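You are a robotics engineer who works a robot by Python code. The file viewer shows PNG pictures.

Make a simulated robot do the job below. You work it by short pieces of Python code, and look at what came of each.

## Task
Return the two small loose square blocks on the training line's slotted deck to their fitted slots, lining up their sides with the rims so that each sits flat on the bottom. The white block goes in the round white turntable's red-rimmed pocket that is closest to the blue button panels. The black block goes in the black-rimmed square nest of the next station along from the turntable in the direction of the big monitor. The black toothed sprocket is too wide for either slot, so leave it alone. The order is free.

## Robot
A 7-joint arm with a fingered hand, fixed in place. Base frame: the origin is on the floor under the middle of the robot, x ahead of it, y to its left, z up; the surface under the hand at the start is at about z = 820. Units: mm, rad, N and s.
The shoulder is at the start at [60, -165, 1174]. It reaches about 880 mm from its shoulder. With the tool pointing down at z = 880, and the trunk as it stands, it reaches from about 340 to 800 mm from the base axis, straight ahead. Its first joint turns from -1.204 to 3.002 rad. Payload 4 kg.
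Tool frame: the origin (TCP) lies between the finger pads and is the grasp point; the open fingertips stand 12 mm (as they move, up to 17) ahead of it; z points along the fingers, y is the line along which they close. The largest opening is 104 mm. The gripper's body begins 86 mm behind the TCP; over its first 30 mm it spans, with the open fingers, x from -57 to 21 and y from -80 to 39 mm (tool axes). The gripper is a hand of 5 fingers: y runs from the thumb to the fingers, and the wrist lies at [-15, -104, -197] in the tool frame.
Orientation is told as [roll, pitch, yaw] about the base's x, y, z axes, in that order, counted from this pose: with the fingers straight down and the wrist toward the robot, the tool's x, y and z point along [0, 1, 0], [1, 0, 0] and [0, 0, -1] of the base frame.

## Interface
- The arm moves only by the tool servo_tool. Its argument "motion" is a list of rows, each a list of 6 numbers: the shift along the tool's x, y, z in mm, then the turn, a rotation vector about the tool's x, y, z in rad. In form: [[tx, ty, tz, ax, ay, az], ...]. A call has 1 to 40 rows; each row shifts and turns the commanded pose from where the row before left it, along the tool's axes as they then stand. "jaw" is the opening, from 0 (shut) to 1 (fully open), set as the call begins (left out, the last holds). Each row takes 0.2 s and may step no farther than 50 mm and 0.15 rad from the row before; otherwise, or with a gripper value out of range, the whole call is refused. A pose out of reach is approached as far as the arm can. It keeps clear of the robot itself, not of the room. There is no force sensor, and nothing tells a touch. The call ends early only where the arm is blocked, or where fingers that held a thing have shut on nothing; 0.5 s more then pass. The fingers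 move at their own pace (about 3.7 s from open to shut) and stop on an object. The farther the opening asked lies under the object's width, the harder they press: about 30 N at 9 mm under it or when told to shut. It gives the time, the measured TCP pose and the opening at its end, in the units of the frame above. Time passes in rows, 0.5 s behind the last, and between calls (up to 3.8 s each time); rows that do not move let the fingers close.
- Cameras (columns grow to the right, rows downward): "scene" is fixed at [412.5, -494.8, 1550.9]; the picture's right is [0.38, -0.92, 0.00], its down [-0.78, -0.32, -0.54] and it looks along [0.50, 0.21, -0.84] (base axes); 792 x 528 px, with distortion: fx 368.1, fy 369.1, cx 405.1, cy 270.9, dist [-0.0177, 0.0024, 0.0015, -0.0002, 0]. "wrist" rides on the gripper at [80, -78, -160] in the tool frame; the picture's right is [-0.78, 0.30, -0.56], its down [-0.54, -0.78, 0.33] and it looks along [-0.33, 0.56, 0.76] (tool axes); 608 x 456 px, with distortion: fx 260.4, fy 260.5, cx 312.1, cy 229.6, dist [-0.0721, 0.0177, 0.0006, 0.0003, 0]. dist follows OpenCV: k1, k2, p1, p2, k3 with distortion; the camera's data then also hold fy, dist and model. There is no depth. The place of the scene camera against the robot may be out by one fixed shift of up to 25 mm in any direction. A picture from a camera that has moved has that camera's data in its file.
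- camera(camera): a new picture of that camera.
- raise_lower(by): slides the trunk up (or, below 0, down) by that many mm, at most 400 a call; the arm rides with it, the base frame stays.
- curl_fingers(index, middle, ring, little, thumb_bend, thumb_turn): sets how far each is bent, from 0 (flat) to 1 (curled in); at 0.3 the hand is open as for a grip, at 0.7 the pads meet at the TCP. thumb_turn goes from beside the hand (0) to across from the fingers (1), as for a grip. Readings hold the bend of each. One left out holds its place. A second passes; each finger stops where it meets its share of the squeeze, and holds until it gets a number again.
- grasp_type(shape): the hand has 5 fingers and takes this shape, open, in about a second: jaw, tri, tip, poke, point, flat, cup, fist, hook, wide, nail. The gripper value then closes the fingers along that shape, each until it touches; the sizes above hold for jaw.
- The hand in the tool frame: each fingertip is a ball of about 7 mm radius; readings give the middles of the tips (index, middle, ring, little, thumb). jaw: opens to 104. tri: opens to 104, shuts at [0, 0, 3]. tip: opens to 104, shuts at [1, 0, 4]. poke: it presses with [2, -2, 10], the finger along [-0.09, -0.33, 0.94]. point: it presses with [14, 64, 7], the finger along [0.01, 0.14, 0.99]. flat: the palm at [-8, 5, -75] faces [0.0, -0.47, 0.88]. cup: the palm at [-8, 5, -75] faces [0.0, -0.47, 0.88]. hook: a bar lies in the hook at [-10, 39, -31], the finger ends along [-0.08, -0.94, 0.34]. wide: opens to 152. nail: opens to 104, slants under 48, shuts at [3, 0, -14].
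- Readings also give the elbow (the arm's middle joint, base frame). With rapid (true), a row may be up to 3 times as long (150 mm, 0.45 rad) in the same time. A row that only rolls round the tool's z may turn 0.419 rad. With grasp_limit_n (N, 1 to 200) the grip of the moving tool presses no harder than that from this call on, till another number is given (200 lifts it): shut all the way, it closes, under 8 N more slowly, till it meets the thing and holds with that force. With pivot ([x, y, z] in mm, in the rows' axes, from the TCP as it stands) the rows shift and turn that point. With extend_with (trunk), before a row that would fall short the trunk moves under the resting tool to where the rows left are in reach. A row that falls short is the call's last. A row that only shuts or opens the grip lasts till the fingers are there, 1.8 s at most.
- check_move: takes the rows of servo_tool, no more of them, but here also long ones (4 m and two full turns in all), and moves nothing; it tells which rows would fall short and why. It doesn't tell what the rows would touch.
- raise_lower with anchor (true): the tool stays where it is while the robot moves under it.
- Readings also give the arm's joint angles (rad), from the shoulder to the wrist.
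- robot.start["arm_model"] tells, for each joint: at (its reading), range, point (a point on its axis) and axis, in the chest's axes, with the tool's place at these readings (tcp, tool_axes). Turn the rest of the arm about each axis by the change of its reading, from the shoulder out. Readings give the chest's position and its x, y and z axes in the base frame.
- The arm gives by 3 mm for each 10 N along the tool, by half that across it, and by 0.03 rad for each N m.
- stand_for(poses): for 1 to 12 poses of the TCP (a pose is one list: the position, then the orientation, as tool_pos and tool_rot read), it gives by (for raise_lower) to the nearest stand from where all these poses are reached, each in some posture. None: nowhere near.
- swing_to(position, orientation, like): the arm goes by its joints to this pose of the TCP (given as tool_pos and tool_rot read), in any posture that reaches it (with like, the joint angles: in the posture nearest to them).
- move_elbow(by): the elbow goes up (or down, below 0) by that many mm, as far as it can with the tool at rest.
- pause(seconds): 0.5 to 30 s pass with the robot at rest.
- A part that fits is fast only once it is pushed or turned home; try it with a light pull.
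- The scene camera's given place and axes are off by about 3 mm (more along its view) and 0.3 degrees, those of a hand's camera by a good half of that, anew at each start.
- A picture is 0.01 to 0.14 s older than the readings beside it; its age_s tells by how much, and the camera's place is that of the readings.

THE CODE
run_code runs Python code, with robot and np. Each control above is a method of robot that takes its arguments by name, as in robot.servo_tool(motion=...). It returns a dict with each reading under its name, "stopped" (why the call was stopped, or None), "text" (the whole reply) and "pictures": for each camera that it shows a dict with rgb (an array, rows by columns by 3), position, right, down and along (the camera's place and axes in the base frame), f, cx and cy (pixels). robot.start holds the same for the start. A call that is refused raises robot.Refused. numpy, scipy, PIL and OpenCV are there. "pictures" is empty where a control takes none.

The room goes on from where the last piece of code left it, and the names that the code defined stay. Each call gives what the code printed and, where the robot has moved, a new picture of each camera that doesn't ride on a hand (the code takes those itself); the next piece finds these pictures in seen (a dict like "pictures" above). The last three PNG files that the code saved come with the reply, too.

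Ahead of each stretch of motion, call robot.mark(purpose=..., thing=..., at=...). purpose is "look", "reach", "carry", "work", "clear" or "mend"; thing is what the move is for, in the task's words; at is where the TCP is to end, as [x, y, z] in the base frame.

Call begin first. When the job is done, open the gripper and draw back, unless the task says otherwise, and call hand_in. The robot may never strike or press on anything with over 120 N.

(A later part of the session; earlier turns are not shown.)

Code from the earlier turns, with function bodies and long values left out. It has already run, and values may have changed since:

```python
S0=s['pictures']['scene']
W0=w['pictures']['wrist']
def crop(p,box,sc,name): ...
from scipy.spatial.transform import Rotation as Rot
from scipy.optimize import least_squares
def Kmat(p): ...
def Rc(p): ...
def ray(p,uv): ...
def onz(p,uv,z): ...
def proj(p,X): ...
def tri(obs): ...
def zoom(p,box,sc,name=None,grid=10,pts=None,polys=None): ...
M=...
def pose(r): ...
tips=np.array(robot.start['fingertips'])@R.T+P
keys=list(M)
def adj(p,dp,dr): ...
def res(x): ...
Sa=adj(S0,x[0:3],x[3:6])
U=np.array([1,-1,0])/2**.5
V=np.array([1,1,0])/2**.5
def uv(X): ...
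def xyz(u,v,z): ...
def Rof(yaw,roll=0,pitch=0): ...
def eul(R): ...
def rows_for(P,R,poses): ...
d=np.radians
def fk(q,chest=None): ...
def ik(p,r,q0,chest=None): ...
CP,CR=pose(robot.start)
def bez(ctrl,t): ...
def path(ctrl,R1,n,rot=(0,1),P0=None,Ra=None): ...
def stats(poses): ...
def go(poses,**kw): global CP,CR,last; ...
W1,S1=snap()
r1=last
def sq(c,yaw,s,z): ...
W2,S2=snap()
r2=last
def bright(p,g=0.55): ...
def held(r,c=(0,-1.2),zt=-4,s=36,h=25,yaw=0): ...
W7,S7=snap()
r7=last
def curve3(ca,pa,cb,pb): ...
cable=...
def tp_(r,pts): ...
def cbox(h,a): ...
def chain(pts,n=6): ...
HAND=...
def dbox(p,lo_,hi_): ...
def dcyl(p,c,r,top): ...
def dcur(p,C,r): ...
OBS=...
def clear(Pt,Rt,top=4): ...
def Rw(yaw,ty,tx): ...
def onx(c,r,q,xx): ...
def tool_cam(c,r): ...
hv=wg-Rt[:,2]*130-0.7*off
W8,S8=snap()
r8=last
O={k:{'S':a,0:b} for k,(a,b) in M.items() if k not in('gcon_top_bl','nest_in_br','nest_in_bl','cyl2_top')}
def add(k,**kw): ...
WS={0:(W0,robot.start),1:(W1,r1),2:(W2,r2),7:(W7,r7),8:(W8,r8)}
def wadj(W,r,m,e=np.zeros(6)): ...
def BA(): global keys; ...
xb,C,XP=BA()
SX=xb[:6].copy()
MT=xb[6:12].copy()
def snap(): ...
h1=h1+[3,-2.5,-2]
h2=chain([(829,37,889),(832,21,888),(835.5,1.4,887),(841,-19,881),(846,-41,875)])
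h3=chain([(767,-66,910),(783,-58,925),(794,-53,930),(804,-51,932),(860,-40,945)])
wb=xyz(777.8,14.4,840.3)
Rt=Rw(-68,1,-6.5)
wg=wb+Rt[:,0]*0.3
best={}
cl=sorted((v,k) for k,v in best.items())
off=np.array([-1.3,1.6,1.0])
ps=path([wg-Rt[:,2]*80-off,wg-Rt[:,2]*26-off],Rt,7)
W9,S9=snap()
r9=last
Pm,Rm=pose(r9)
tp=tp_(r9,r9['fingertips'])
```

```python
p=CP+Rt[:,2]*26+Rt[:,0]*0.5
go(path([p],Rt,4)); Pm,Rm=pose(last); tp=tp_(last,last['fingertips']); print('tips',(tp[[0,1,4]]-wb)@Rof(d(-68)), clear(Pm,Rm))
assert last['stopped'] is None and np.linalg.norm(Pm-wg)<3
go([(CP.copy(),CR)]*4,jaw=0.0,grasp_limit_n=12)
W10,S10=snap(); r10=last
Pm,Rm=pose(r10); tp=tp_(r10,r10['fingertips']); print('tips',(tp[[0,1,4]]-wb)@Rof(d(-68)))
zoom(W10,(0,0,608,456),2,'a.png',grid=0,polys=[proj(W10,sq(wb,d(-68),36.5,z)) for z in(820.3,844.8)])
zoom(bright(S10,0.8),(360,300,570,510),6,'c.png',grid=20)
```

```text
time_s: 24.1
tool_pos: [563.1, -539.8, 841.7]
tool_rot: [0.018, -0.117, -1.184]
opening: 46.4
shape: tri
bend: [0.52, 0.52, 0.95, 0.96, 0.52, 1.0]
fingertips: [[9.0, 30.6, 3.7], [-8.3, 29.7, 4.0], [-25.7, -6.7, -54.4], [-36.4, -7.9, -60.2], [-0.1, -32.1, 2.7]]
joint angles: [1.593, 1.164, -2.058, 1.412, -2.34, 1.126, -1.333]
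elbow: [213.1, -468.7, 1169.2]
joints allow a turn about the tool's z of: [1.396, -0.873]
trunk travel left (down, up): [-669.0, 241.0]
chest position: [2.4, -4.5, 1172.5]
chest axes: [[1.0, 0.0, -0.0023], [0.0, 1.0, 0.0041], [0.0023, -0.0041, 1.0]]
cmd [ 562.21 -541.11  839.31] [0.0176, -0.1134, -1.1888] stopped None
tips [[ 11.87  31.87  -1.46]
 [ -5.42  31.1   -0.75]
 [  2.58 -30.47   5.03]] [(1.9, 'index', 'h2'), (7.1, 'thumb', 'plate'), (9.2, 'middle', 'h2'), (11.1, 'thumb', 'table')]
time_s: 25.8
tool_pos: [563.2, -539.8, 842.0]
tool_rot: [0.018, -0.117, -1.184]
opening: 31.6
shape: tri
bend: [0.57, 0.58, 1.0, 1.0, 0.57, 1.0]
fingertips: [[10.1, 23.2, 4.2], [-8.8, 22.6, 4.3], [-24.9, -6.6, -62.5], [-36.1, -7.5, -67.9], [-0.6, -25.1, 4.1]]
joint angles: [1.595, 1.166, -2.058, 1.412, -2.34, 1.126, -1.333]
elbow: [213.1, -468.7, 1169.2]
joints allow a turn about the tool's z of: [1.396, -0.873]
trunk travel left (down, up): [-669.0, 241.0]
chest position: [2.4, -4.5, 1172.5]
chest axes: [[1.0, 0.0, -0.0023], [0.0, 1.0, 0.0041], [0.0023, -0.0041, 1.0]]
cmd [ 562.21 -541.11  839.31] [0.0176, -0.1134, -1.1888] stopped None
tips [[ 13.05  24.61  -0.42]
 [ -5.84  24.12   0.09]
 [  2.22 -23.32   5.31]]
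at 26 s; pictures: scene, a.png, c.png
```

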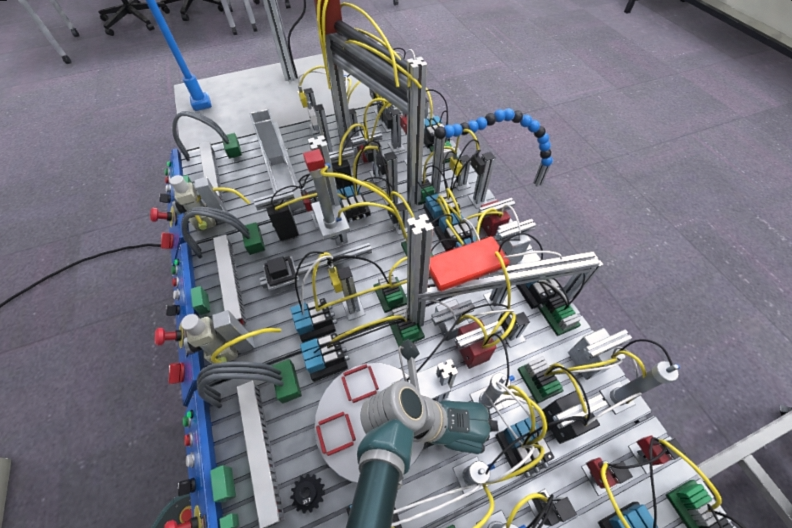

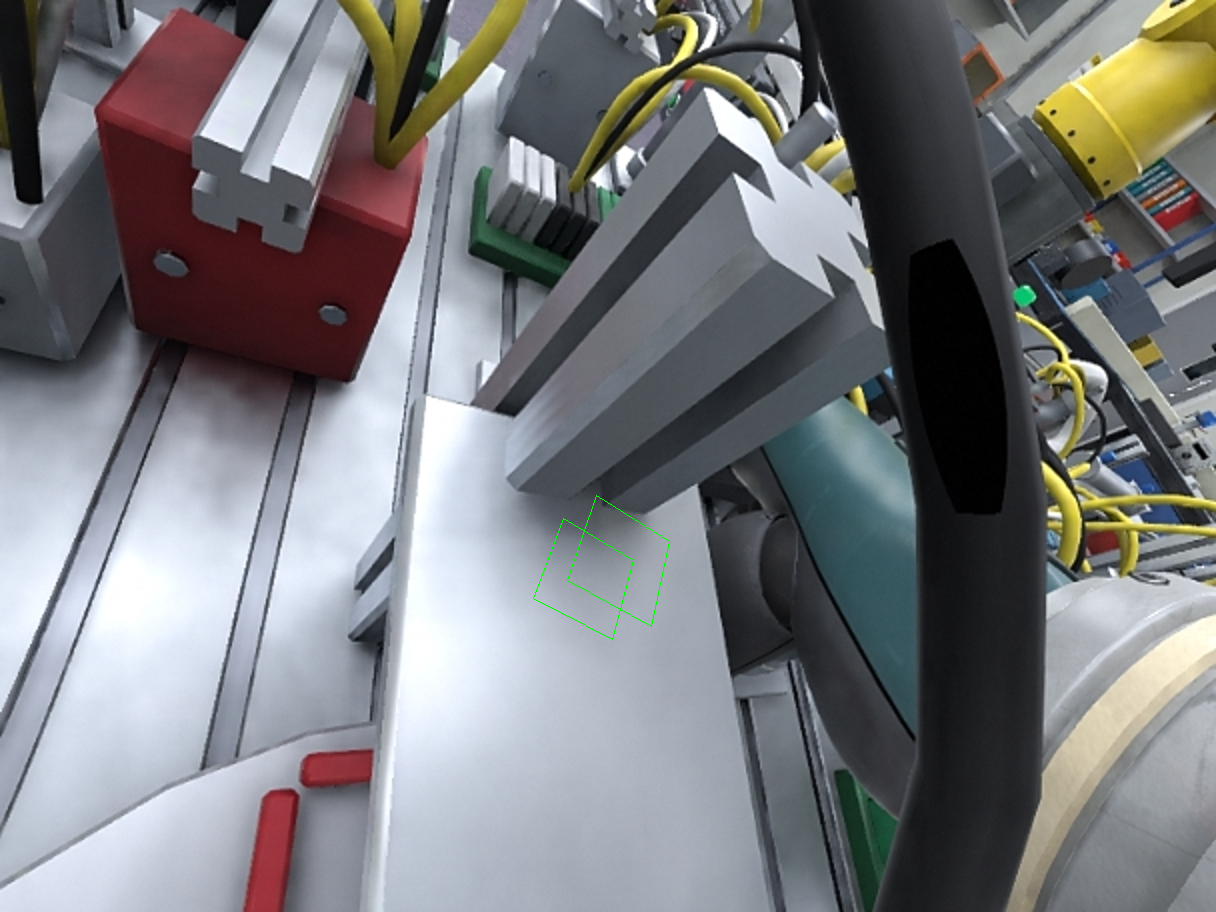

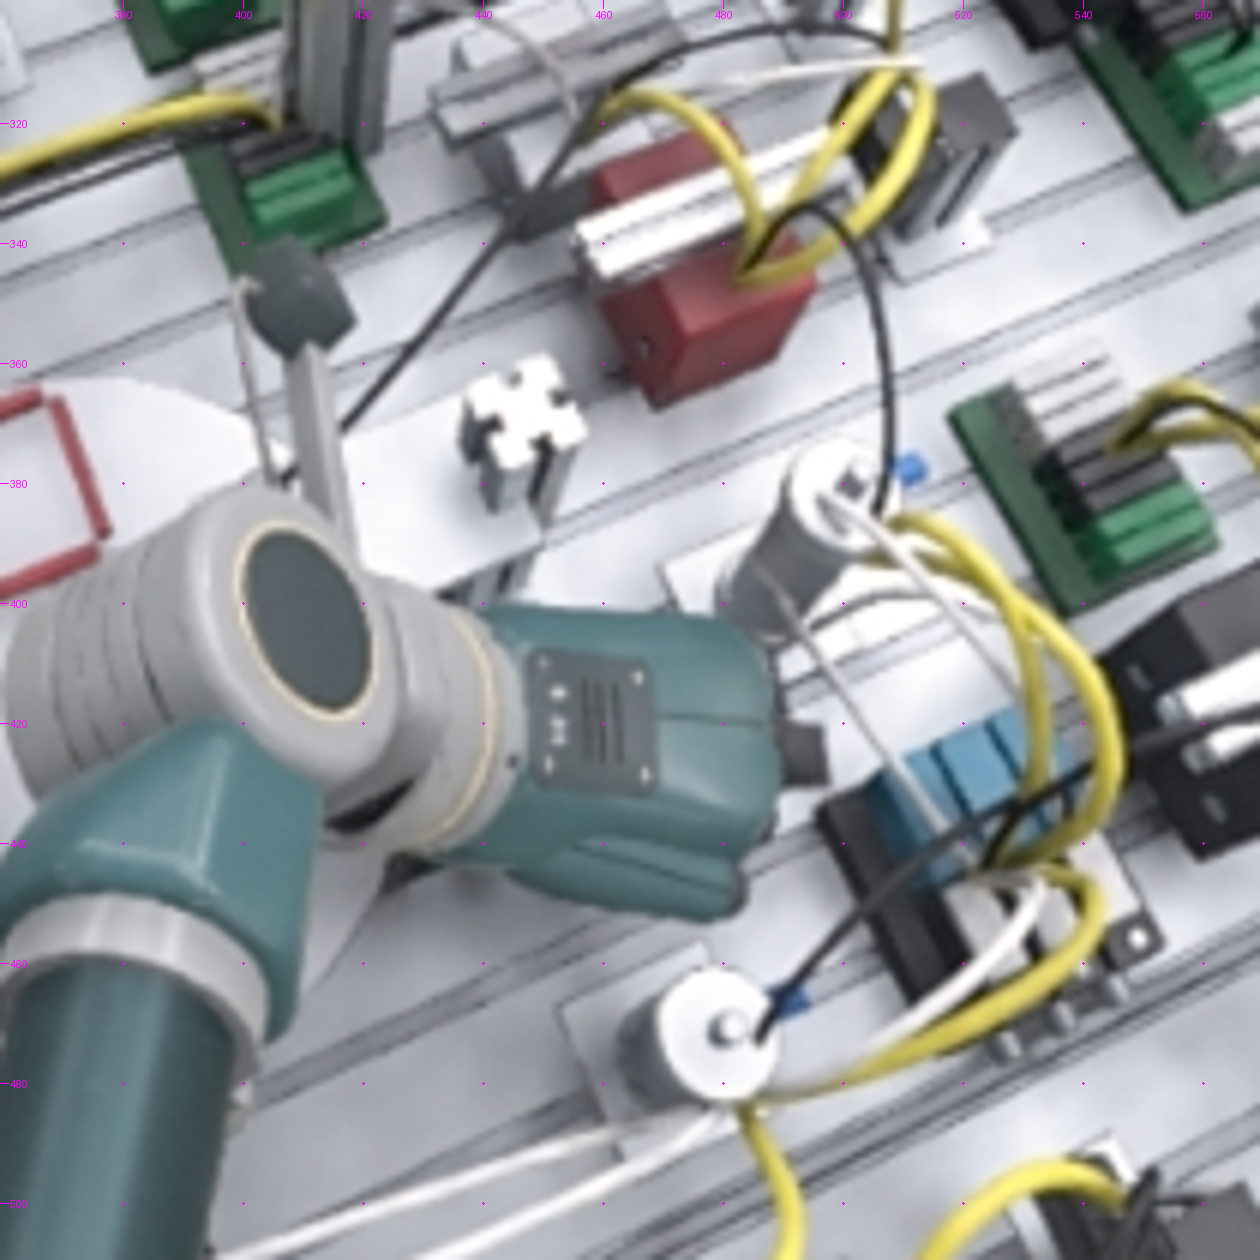

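```python
pc=np.mean([XP['p1_'+k] for k in('tl','tr','br','bl')],0); print(pc,uv(pc))
Pg,Rgm=pose(r10)
Bc=Rgm.T@(np.array([wb[0],wb[1],832.55])-Pg); Br=Rgm.T@Rof(d(-68))   # block pose in the tool frame
def blk(r,Bc,Br,s=36.3,h=24.5):
    return [tp_(r,sq((0,0),0,s,z)@Br.T+Bc) for z in(-h/2,h/2)]
robot.mark(purpose='carry',thing='white block',at=[float(pc[0]),float(pc[1]),882.])
ps=path([CP-Rt[:,2]*25-Rt[:,0]*1.5,CP-Rt[:,2]*95-Rt[:,0]*1.0],Rt,7); print(stats(ps))
go(ps)
W11,S11=snap(); r11=last
zoom(W11,(0,0,608,456),2,'a.png',grid=0)
zoom(W11,(250,215,370,345),9,'b.png',grid=10,polys=[proj(W11,q) for q in blk(r11,Bc,Br)])
```

```text
[ 455.55 -331.75  862.44] [556.7   87.54 862.44]
(np.float64(18.56026758012308), np.float64(0.0))
time_s: 27.7
tool_pos: [555.3, -530.6, 936.1]
tool_rot: [0.018, -0.117, -1.184]
opening: 31.3
shape: tri
bend: [0.58, 0.58, 1.0, 1.0, 0.57, 1.0]
fingertips: [[10.1, 23.2, 4.2], [-8.8, 22.6, 4.3], [-25.3, -5.1, -64.8], [-37.7, -5.8, -70.1], [-0.6, -25.1, 4.1]]
joint angles: [1.763, 1.257, -1.967, 1.552, -2.295, 1.33, -1.487]
elbow: [183.9, -484.3, 1188.3]
joints allow a turn about the tool's z of: [1.745, -1.047]
trunk travel left (down, up): [-669.0, 241.0]
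chest position: [2.3, -4.5, 1172.5]
chest axes: [[1.0, 0.0, -0.0022], [0.0, 1.0, 0.0041], [0.0022, -0.0041, 1.0]]
cmd [ 555.73 -532.13  933.67] [0.0176, -0.1134, -1.1888] stopped None
at 28 s; pictures: scene, a.png, b.png
```

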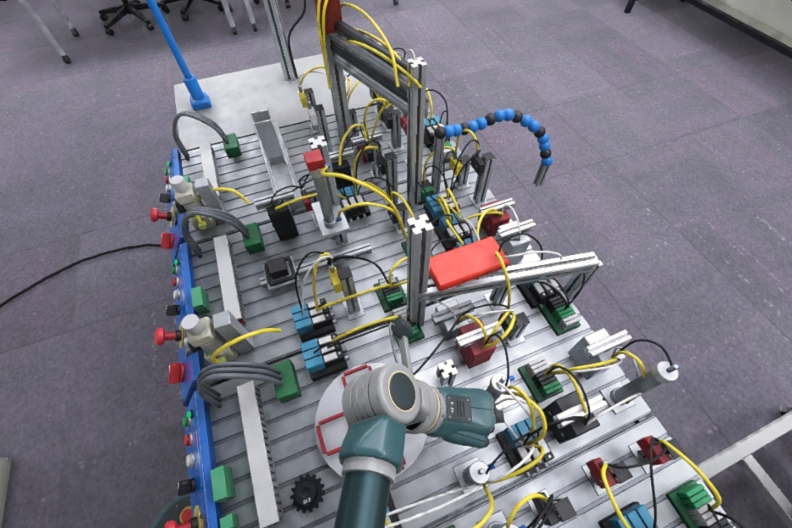

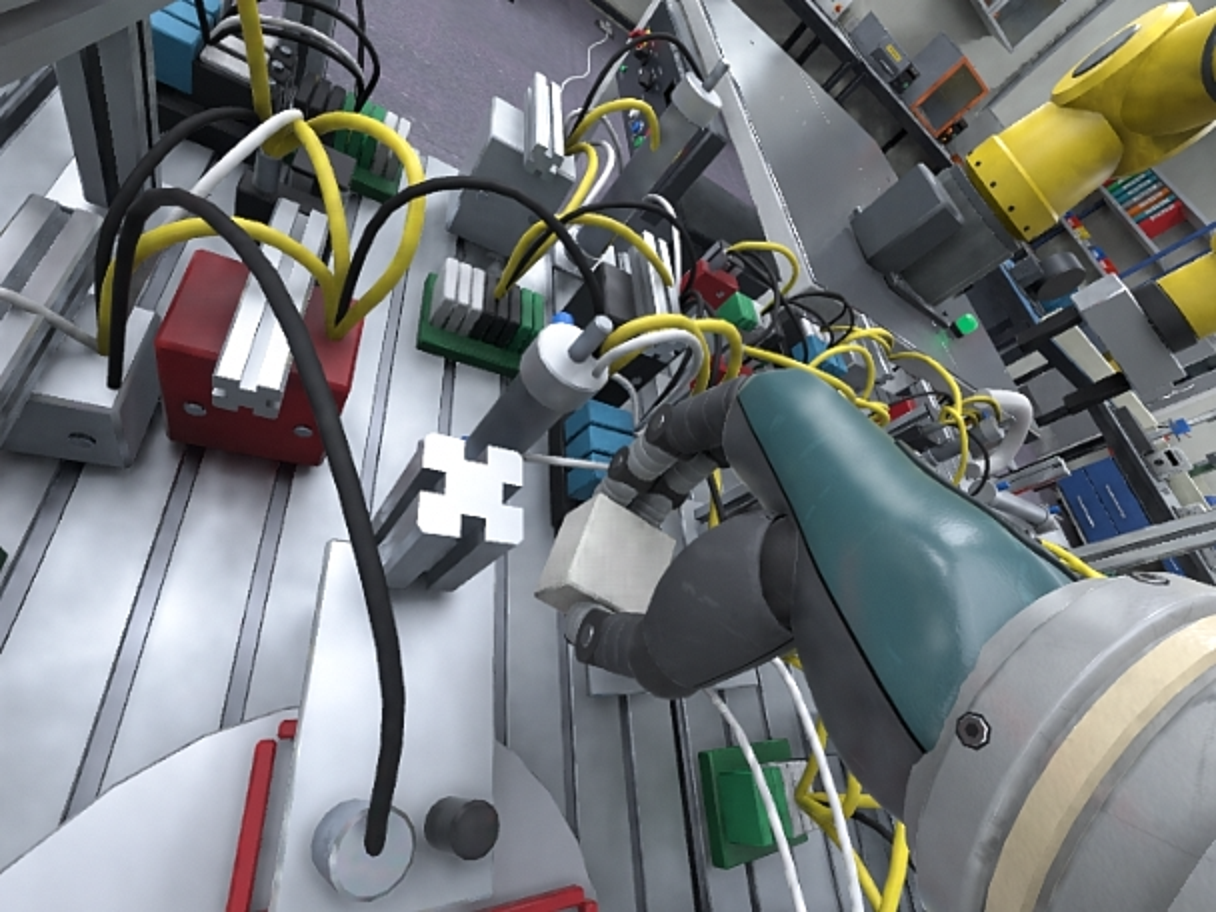

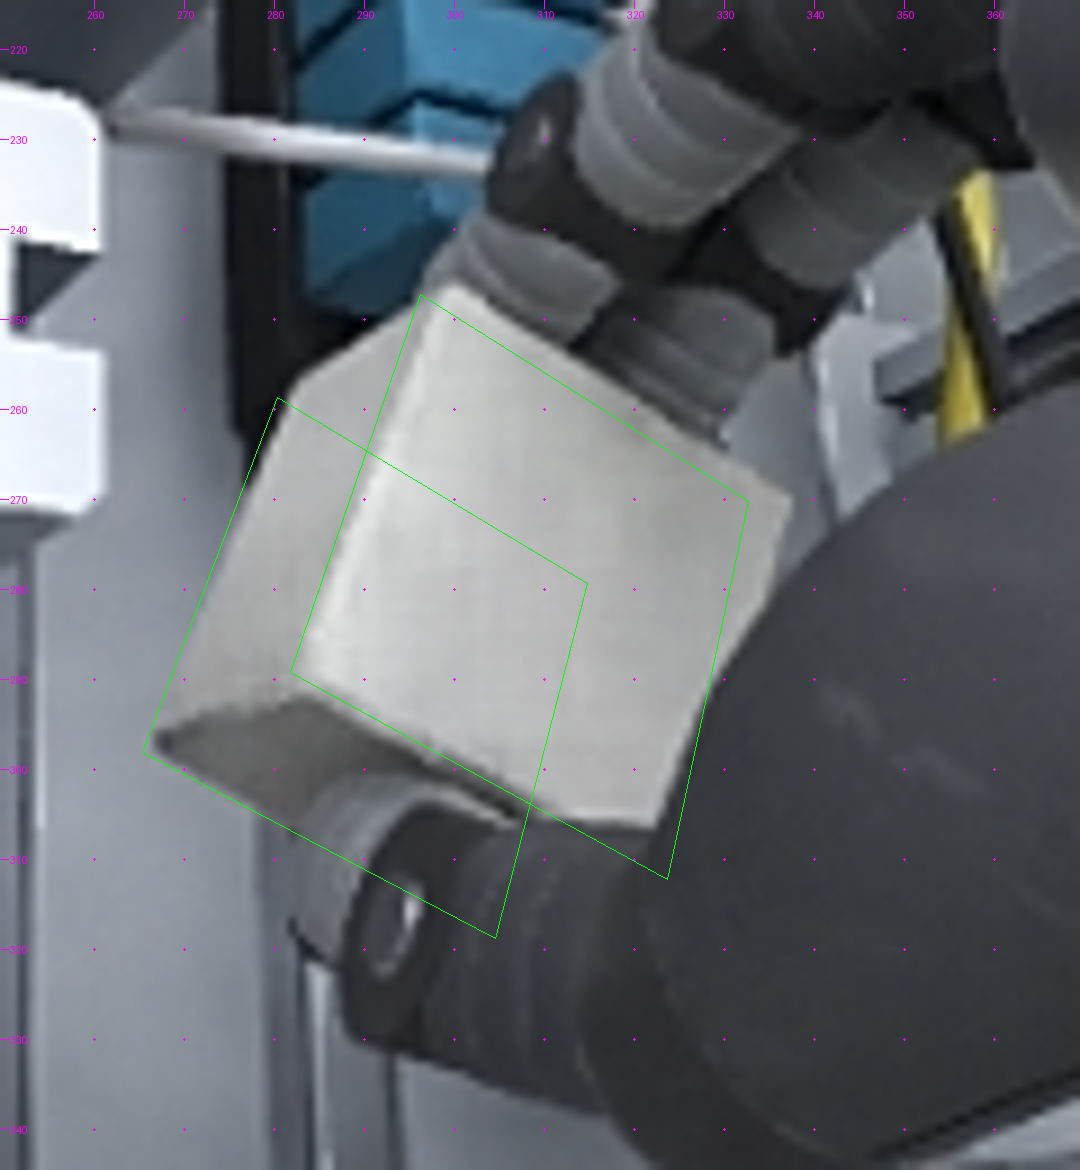

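```python
def fitblk(W,r,obs,Bc0,Br0,s=36.2,h=24.5):
    L=np.array([[a*s/2,b*s/2,c*h/2] for (a,b,c) in obs]); Q=np.array(list(obs.values()))
    def f(x):
        Rb=Br0@Rot.from_rotvec(x[3:]).as_matrix()
        return np.r_[((proj(W,tp_(r,L@Rb.T+Bc0+x[:3]))-Q)/0.5).ravel(),x[:3]/[2,2,1.0],x[3:]/0.08]
    s_=least_squares(f,np.zeros(6)); print('d',s_.x[:3],s_.x[3:]*57.3,'res',s_.fun[:-6]*.5)
    return Bc0+s_.x[:3],Br0@Rot.from_rotvec(s_.x[3:]).as_matrix()
Bc1,Br1=fitblk(W11,r11,{(1,1,-1):(299,245.6),(-1,1,-1):(337.8,269.5),(1,-1,-1):(283.2,290.8),(1,1,1):(282.3,257),(1,-1,1):(266.3,297.3)},Bc,Br)
print(Bc1,Rot.from_matrix(Br1).as_rotvec()*57.3)
e=[XP['p1_tr']-XP['p1_tl'],XP['p1_br']-XP['p1_bl'],XP['p3_br']-XP['p1_bl']]; print([np.degrees(np.arctan2(a[1],a[0])) for a in e])
Rp=Rof(d(-45))@Br1.T
off=np.array([-0.5,1.8,1.8])
hov=np.array([pc[0],pc[1],860+12.25+16])-Rp@Bc1-off
ps=path([CP+[0,0,35]-U*8,xyz(660,5,985),xyz(570,60,985),hov+[0,0,50],hov],Rp,14,rot=(0.2,0.9)); print(stats(ps))
HAND['block']=np.array([np.r_[Bc1,28]])
cl=[clear(p+off,r_,1)[0] for p,r_ in ps]; print(cl); print(uv(np.array([p for p,_ in ps])))
c=robot.check_move(motion=rows_for(CP,CR,ps))['text']; print(c)
assert min(cl)[0]>10 and c.startswith('every')
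go(ps)
W12,S12=snap(); r12=last
zoom(W12,(0,0,608,456),2,'a.png',grid=0)
zoom(W12,(220,210,370,360),8,'b.png',grid=10,polys=[proj(W12,q) for q in blk(r12,Bc1,Br1)]+[proj(W12,sq(pc,d(45),47,864))])
zoom(bright(S12,0.8),(250,340,450,528),6,'c.png',grid=20)
```

```text
d [-0.12 -0.   -3.17] [-4.07 -0.09 -0.52] res [-0.09  0.93 -1.85  0.07 -0.16 -0.35  0.87 -0.43  0.87 -0.03]
[-3.1  -2.24  6.03] [ 2.64 -1.11 -0.34]
[np.float64(-44.350303481861815), np.float64(-44.71592307956236), np.float64(-45.06301913474062)]
(np.float64(27.71516428182068), np.float64(0.05324159208798197))
[(19.3, 'block', 'plate'), (20.9, 'block', 'plate'), (23.3, 'block', 'plate'), (24.7, 'block', 'plate'), (21.9, 'block', 'sens'), (22.6, 'block', 'plate'), (29.3, 'block', 'plate'), (39.4, 'index', 'plate'), (50.3, 'index', 'plate'), (55.5, 'block', 'table'), (38.9, 'block', 'table'), (22.0, 'block', 'table'), (8.4, 'block', 'table'), (0.2, 'block', 'table')]
[[765.75  16.53 941.01]
 [755.62  16.2  950.21]
 [739.23  16.55 958.53]
 [718.21  18.34 965.22]
 [694.04  22.13 969.98]
 [668.06  28.21 972.47]
 [641.67  36.66 972.21]
 [616.36  47.31 968.57]
 [593.89  59.52 960.69]
 [576.47  71.8  947.94]
 [565.93  81.65 931.29]
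 [561.57  87.24 914.35]
 [560.43  89.27 900.8 ]
 [560.3   89.59 892.63]]
every row is in reach
fingertips at the last pose, as now bent (base frame): [[482.0, -342.0, 891.0], [469.0, -354.0, 890.0], [435.0, -344.0, 957.0], [425.0, -352.0, 962.0], [442.0, -314.0, 889.0]]
Traceback (most recent call last):
  File "code28", line 19, in <module>
    assert min(cl)[0]>10 and c.startswith('every')
           ^^^^^^^^^^^^^^^^^^^^^^^^^^^^^^^^^^^^^^^
AssertionError
at 28 s; pictures: scene
```

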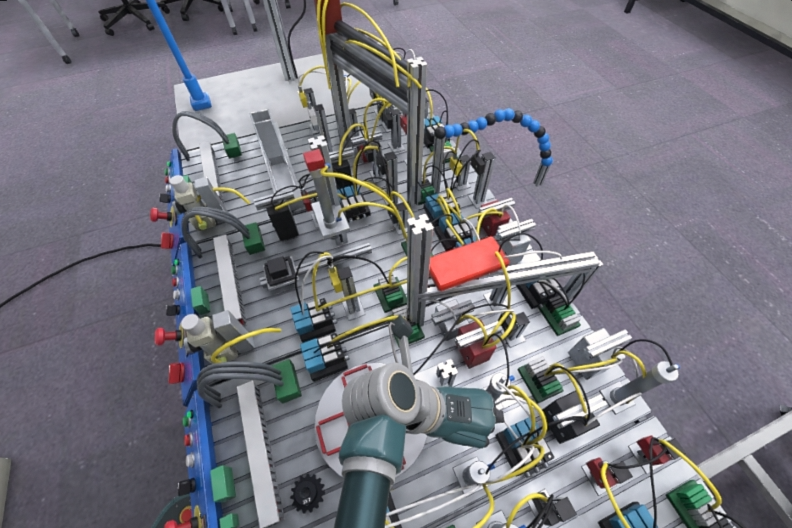

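```python
ob={(1,1,-1):(298.6,245.4),(-1,1,-1):(337.8,269.5),(1,-1,-1):(283.2,290.8),(1,1,1):(282.3,257),(1,-1,1):(266.3,297.3)}
for s_ in (36.5,37.5,38.5): fitblk(W11,r11,ob,Bc,Br,s=s_,h=25)
Bc1,Br1=fitblk(W11,r11,ob,Bc,Br,s=37.3,h=25); print(Bc1,Rot.from_matrix(Br1).as_rotvec()*57.3)
Rp=Rof(d(-45))@Br1.T
hov=np.array([pc[0],pc[1],860+12.5+17])-Rp@Bc1-off
ps=path([CP+[0,0,35]-U*8,xyz(660,5,985),xyz(570,60,985),hov+[0,0,50],hov],Rp,14,rot=(0.2,0.9)); print(stats(ps))
assert min(clear(p+off,r_,1)[0] for p,r_ in ps[:-2])[0]>10
go(ps)
W12,S12=snap(); r12=last
zoom(W12,(0,0,608,456),2,'a.png',grid=0)
zoom(W12,(220,210,370,360),8,'b.png',grid=10,polys=[proj(W12,q) for q in blk(r12,Bc1,Br1,37.3,25)]+[proj(W12,sq(pc,d(45),47,864))])
zoom(bright(S12,0.8),(250,340,450,528),6,'c.png',grid=20)
```

```text
d [-0.41  0.26 -2.59] [-3.97 -0.35 -0.53] res [ 0.25  0.88 -1.59 -0.12 -0.25 -0.38  0.66 -0.39  0.64  0.17]
d [-1.25  0.73 -1.46] [-2.96 -0.12 -0.31] res [ 0.26  0.39 -1.13 -0.   -0.26 -0.39  0.55 -0.55  0.38  0.62]
d [-2.06  1.18 -0.38] [-1.92  0.11 -0.09] res [ 0.27 -0.08 -0.69  0.14 -0.24 -0.42  0.42 -0.69  0.13  1.05]
d [-1.08  0.64 -1.68] [-3.17 -0.17 -0.36] res [ 0.26  0.49 -1.22 -0.03 -0.26 -0.38  0.57 -0.52  0.43  0.53]
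[-4.06 -1.6   7.52] [ 3.54 -1.19 -0.17]
(np.float64(27.675440892733334), np.float64(0.05331337615510913))
time_s: 30.8
tool_pos: [460.7, -330.5, 894.4]
tool_rot: [0.02, -0.061, -0.786]
opening: 31.5
shape: tri
bend: [0.58, 0.58, 1.0, 1.0, 0.57, 1.0]
fingertips: [[10.1, 23.2, 4.2], [-8.8, 22.6, 4.3], [-25.3, -5.1, -64.8], [-37.7, -5.8, -70.1], [-0.6, -25.1, 4.1]]
joint angles: [1.738, 1.319, -2.063, 2.227, -2.456, 1.429, -1.271]
elbow: [161.7, -489.4, 1182.2]
joints allow a turn about the tool's z of: [4.887, -1.047]
trunk travel left (down, up): [-669.0, 241.0]
chest position: [1.1, -3.9, 1175.4]
chest axes: [[1.0, 0.0, -0.0017], [0.0, 1.0, 0.0036], [0.0017, -0.0036, 1.0]]
cmd [ 459.61 -331.6   895.39] [0.0209, -0.0617, -0.7891] stopped None
at 31 s; pictures: scene, a.png, b.png, c.png
```

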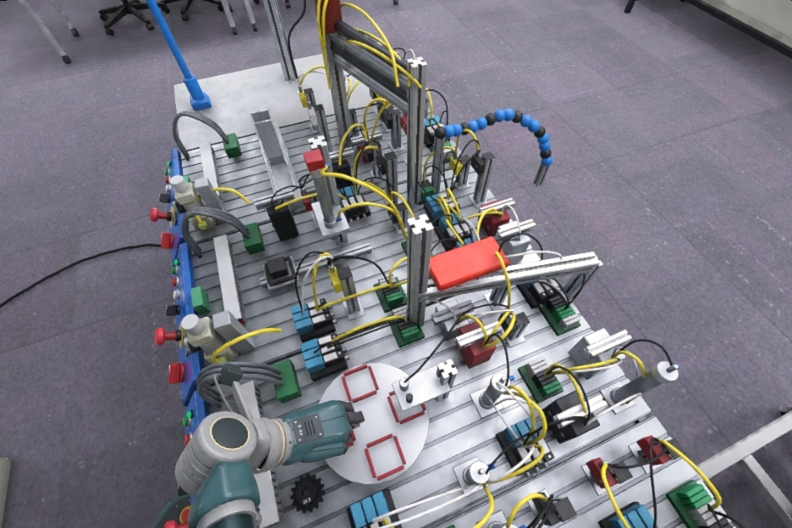

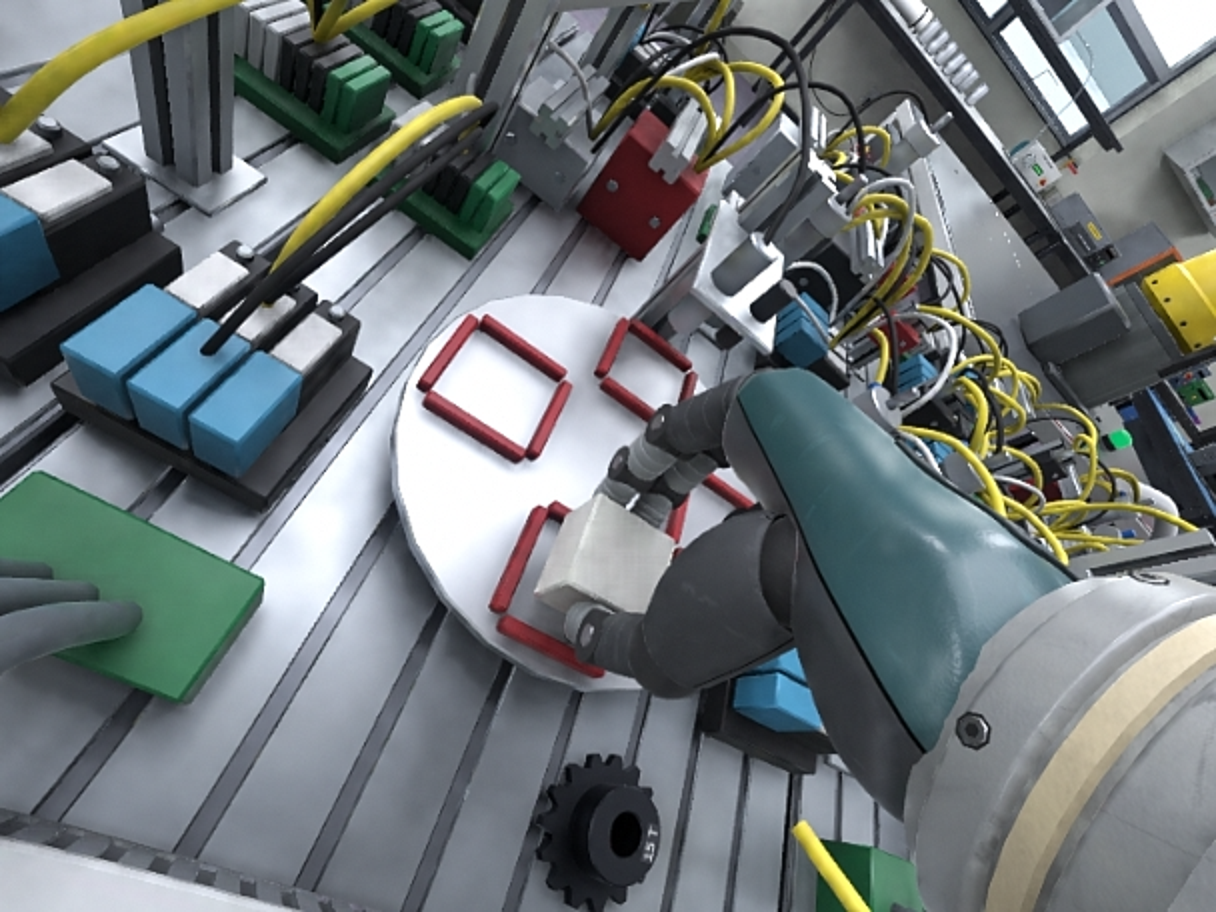

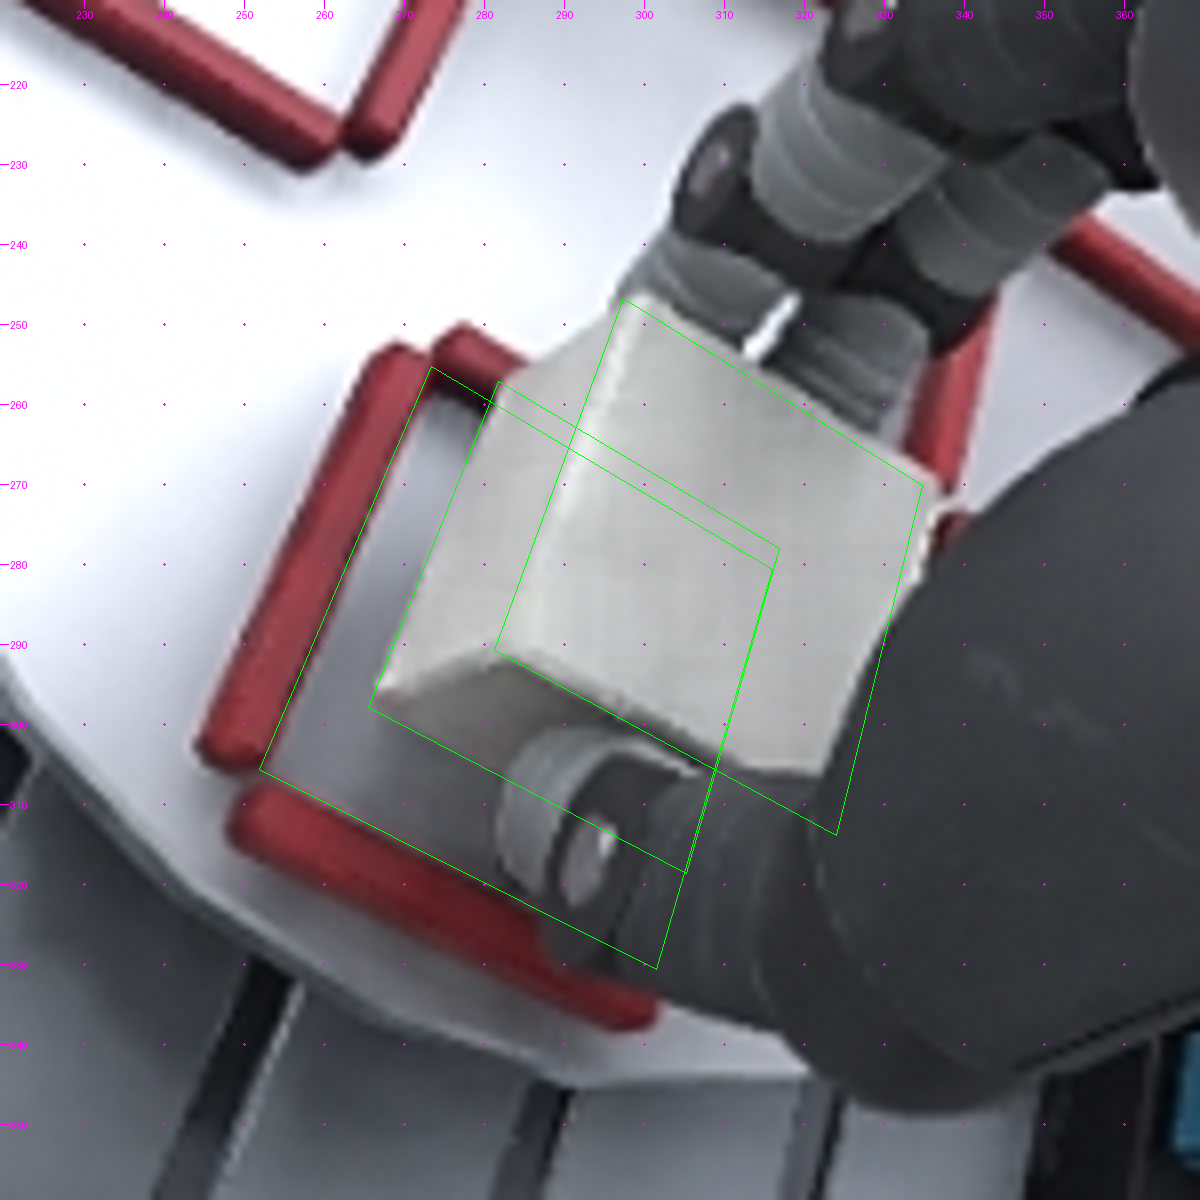

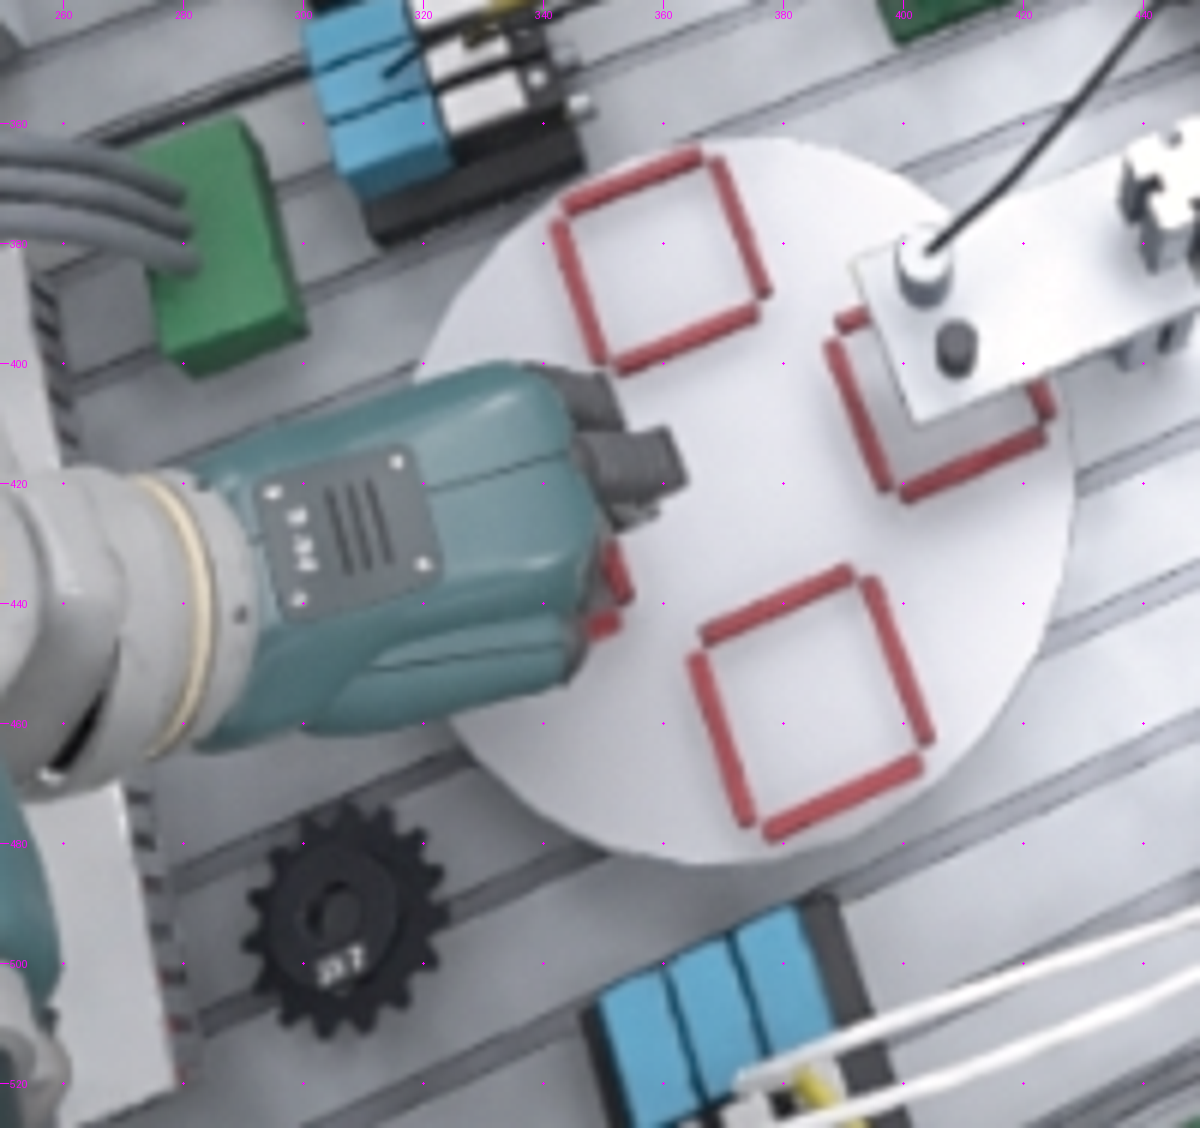

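```python
eS=[(314.5,420),(316,436),(323,454),(340,473.5),(366,483.3),(395,478),(412,464),(423,446),(428.5,420),(375,362.5),(396,366),(332,381),(320,398)]
eW=[(215,160),(245,149),(272,147.3),(300,151.5),(203,190),(198,215),(200,242),(210,272),(227,299),(251,323),(274,336),(293,343)]
e7=[(150,281),(185,278.5),(120,306),(250,303),(262,319),(269,340)]
tc=np.mean([XP[k] for k in('p1_tr','p1_br','p3_tl','p3_bl')],0)
for z in (856,858,860,862):
    print(z,[np.round(np.median([np.linalg.norm((onz(c,q,z)-tc)[:2]) for q in E]),1) for c,E in((C['S'],eS),(W12,eW[:4]),(W12,eW[6:]),(C[7],e7[3:]))])
print([uv(tri([(C['S'],O[k]['S']),(C[0],O[k][0]),(W12,q)])[0]) for k,q in(('p1_tl',(251.5,306.3)),('p1_tr',(273.3,255)),('p2_bl',(262.3,226.5)))])
bnow=tp_(r12,[Bc1])[0]; print('block',uv(bnow),'pocket',uv(pc))
zoom(W12,(190,140,310,260),10,'a.png',grid=10,pts=eW)
```

```text
856 [np.float64(104.0), np.float64(107.3), np.float64(102.3), np.float64(104.9)]
858 [np.float64(103.7), np.float64(105.7), np.float64(102.9), np.float64(104.0)]
860 [np.float64(103.5), np.float64(104.1), np.float64(103.5), np.float64(103.1)]
862 [np.float64(103.4), np.float64(102.5), np.float64(104.0), np.float64(102.2)]
[array([532.68, 111.51, 861.7 ]), array([580.96, 111.94, 862.14]), array([599.88, 130.88, 863.12])]
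block [558.33  88.16 886.72] pocket [556.7   87.54 862.44]
at 31 s; pictures: a.png
```

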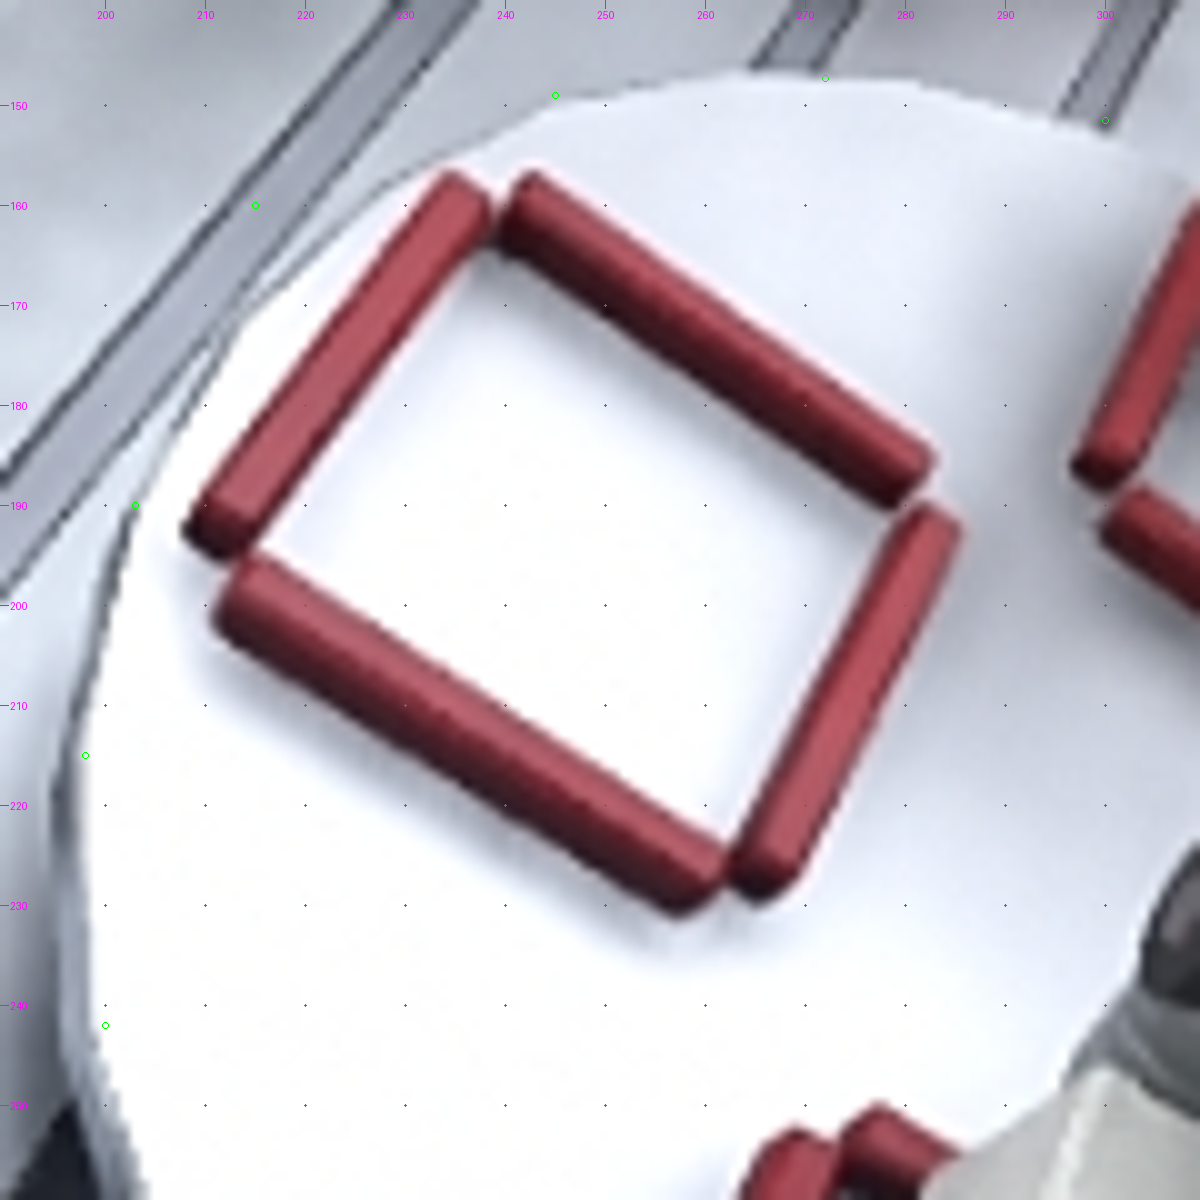

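```python
p=CP-U*1.5-V*0.8+[0,0,-14.3]
go(path([p],CR,4))
W13,S13=snap(); r13=last
print('block',uv(tp_(r13,[Bc1])[0]))
zoom(W13,(220,210,370,360),8,'b.png',grid=10,polys=[proj(W13,q) for q in blk(r13,Bc1,Br1,37.3,25)])
```

```text
time_s: 32.0
tool_pos: [457.9, -332.3, 881.4]
tool_rot: [0.02, -0.061, -0.786]
opening: 31.5
shape: tri
bend: [0.58, 0.58, 1.0, 1.0, 0.57, 1.0]
fingertips: [[10.1, 23.2, 4.2], [-8.8, 22.6, 4.3], [-25.3, -5.1, -64.8], [-37.7, -5.8, -70.1], [-0.6, -25.1, 4.1]]
joint angles: [1.703, 1.312, -2.077, 2.218, -2.492, 1.408, -1.241]
elbow: [164.4, -490.2, 1178.4]
joints allow a turn about the tool's z of: [4.887, -1.047]
trunk travel left (down, up): [-669.0, 241.0]
chest position: [1.1, -3.8, 1175.4]
chest axes: [[1.0, 0.0, -0.0017], [0.0, 1.0, 0.0035], [0.0017, -0.0035, 1.0]]
cmd [ 457.98 -331.1   881.09] [0.0209, -0.0617, -0.7891] stopped None
block [557.62  84.91 873.72]
at 32 s; pictures: scene, b.png
```

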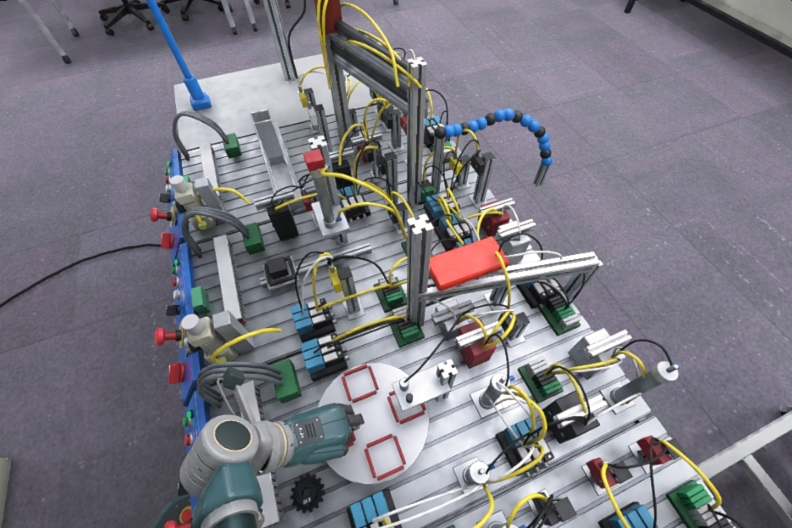

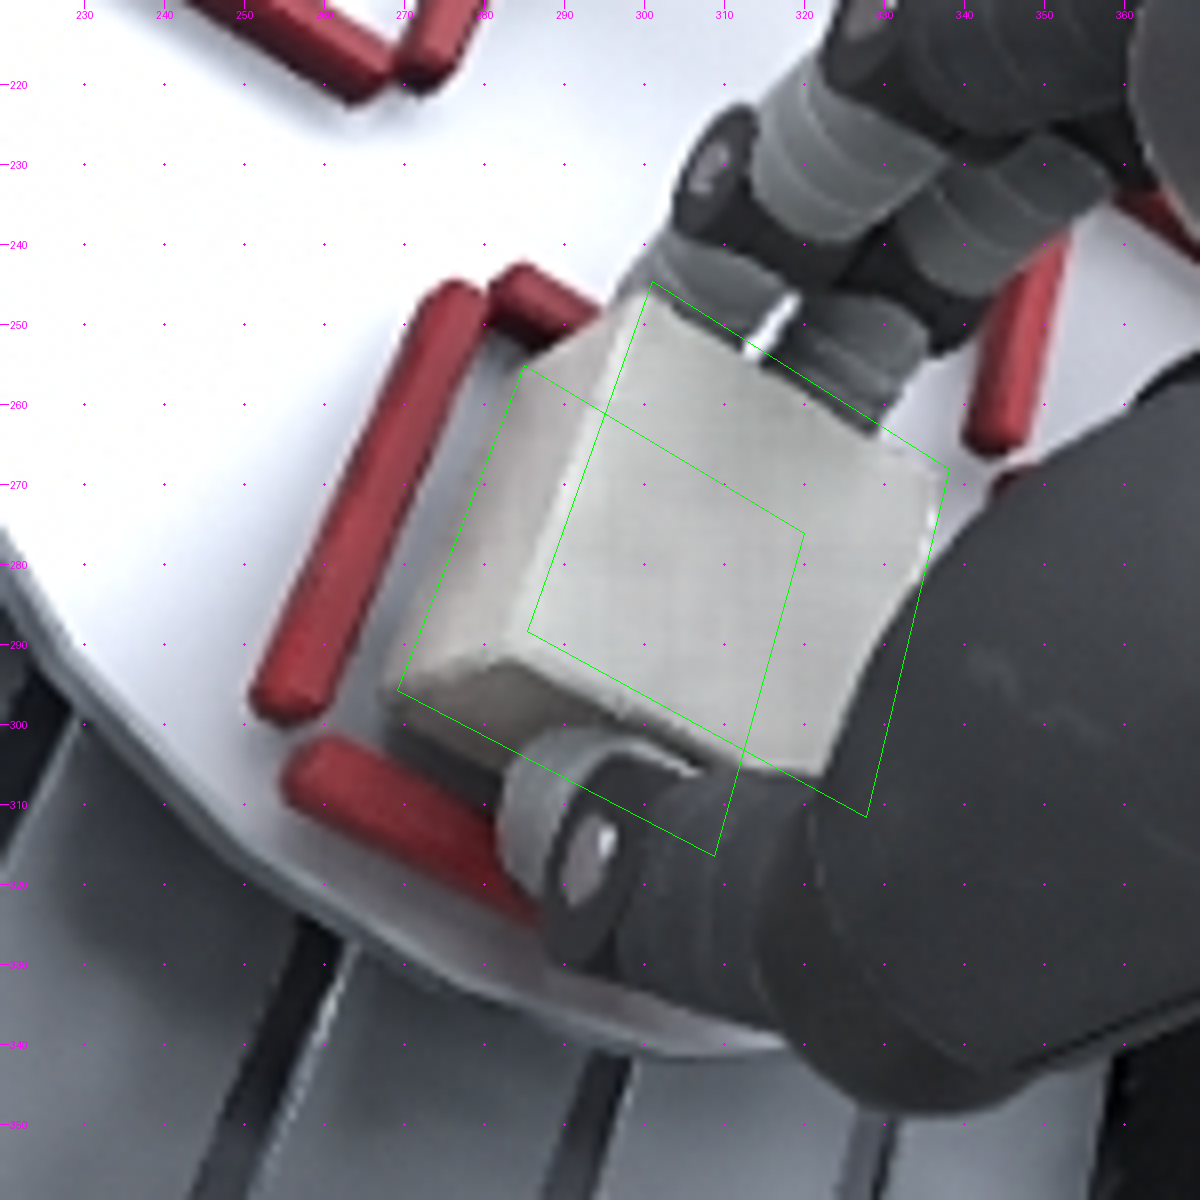

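```python
g=uv(onz(W13,(258,300.5),862.4)); b=uv(onz(W13,(267,297),860.3)); print(g,b,b-g)
assert 1.5<(b-g)[0]<10 and -10<(b-g)[1]<-1.5
top=xyz(500,110,1040)
robot.mark(purpose='clear',thing='white block',at=[float(a) for a in top])
p0=CP+[0,0,-0.5]
ps=[(p0,CR)]*3+path([p0+[0,0,70],p0+[0,0,110],top],Rof(d(-45)),8,rot=(0.3,1),P0=p0); print(stats(ps))
c=robot.check_move(motion=rows_for(CP,CR,ps))['text']; print(c); assert c.startswith('every')
go(ps,jaw=0.75)
W14,S14=snap(); r14=last
zoom(W14,(190,200,330,340),8,'a.png',grid=10,polys=[proj(W14,sq(pc,d(45),37,885))])
zoom(S14,(220,220,520,528),4,'b.png',grid=0)
```

```text
[531.42 110.57 862.4 ] [537.68 104.47 860.3 ] [ 6.26 -6.1  -2.1 ]
(np.float64(30.251604978935966), np.float64(0.014915081439588099))
every row is in reach
fingertips at the last pose, as now bent (base frame): [[453.0, -284.0, 1037.0], [440.0, -297.0, 1037.0], [409.0, -289.0, 1106.0], [400.0, -296.0, 1111.0], [413.0, -257.0, 1038.0]]
time_s: 36.5
tool_pos: [429.1, -274.2, 1039.8]
tool_rot: [0.0, -0.001, -0.783]
opening: 80.6
shape: tri
bend: [0.4, 0.4, 0.95, 0.96, 0.39, 0.99]
fingertips: [[9.2, 46.3, 3.4], [-7.3, 46.2, 3.4], [-25.6, -6.6, -54.6], [-36.0, -8.5, -61.1], [-0.3, -47.0, 3.1]]
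joint angles: [2.012, 1.246, -1.817, 2.347, -1.983, 1.773, -1.347]
elbow: [176.8, -481.2, 1226.6]
joints allow a turn about the tool's z of: [4.712, -1.222]
trunk travel left (down, up): [-669.0, 241.0]
chest position: [1.9, -3.4, 1175.7]
chest axes: [[1.0, 0.0, -0.0017], [0.0, 1.0, 0.0033], [0.0017, -0.0033, 1.0]]
cmd [ 431.34 -275.77 1040.  ] [0.0, 0.0, -0.7854] stopped None
at 36 s; pictures: scene, a.png, b.png
```

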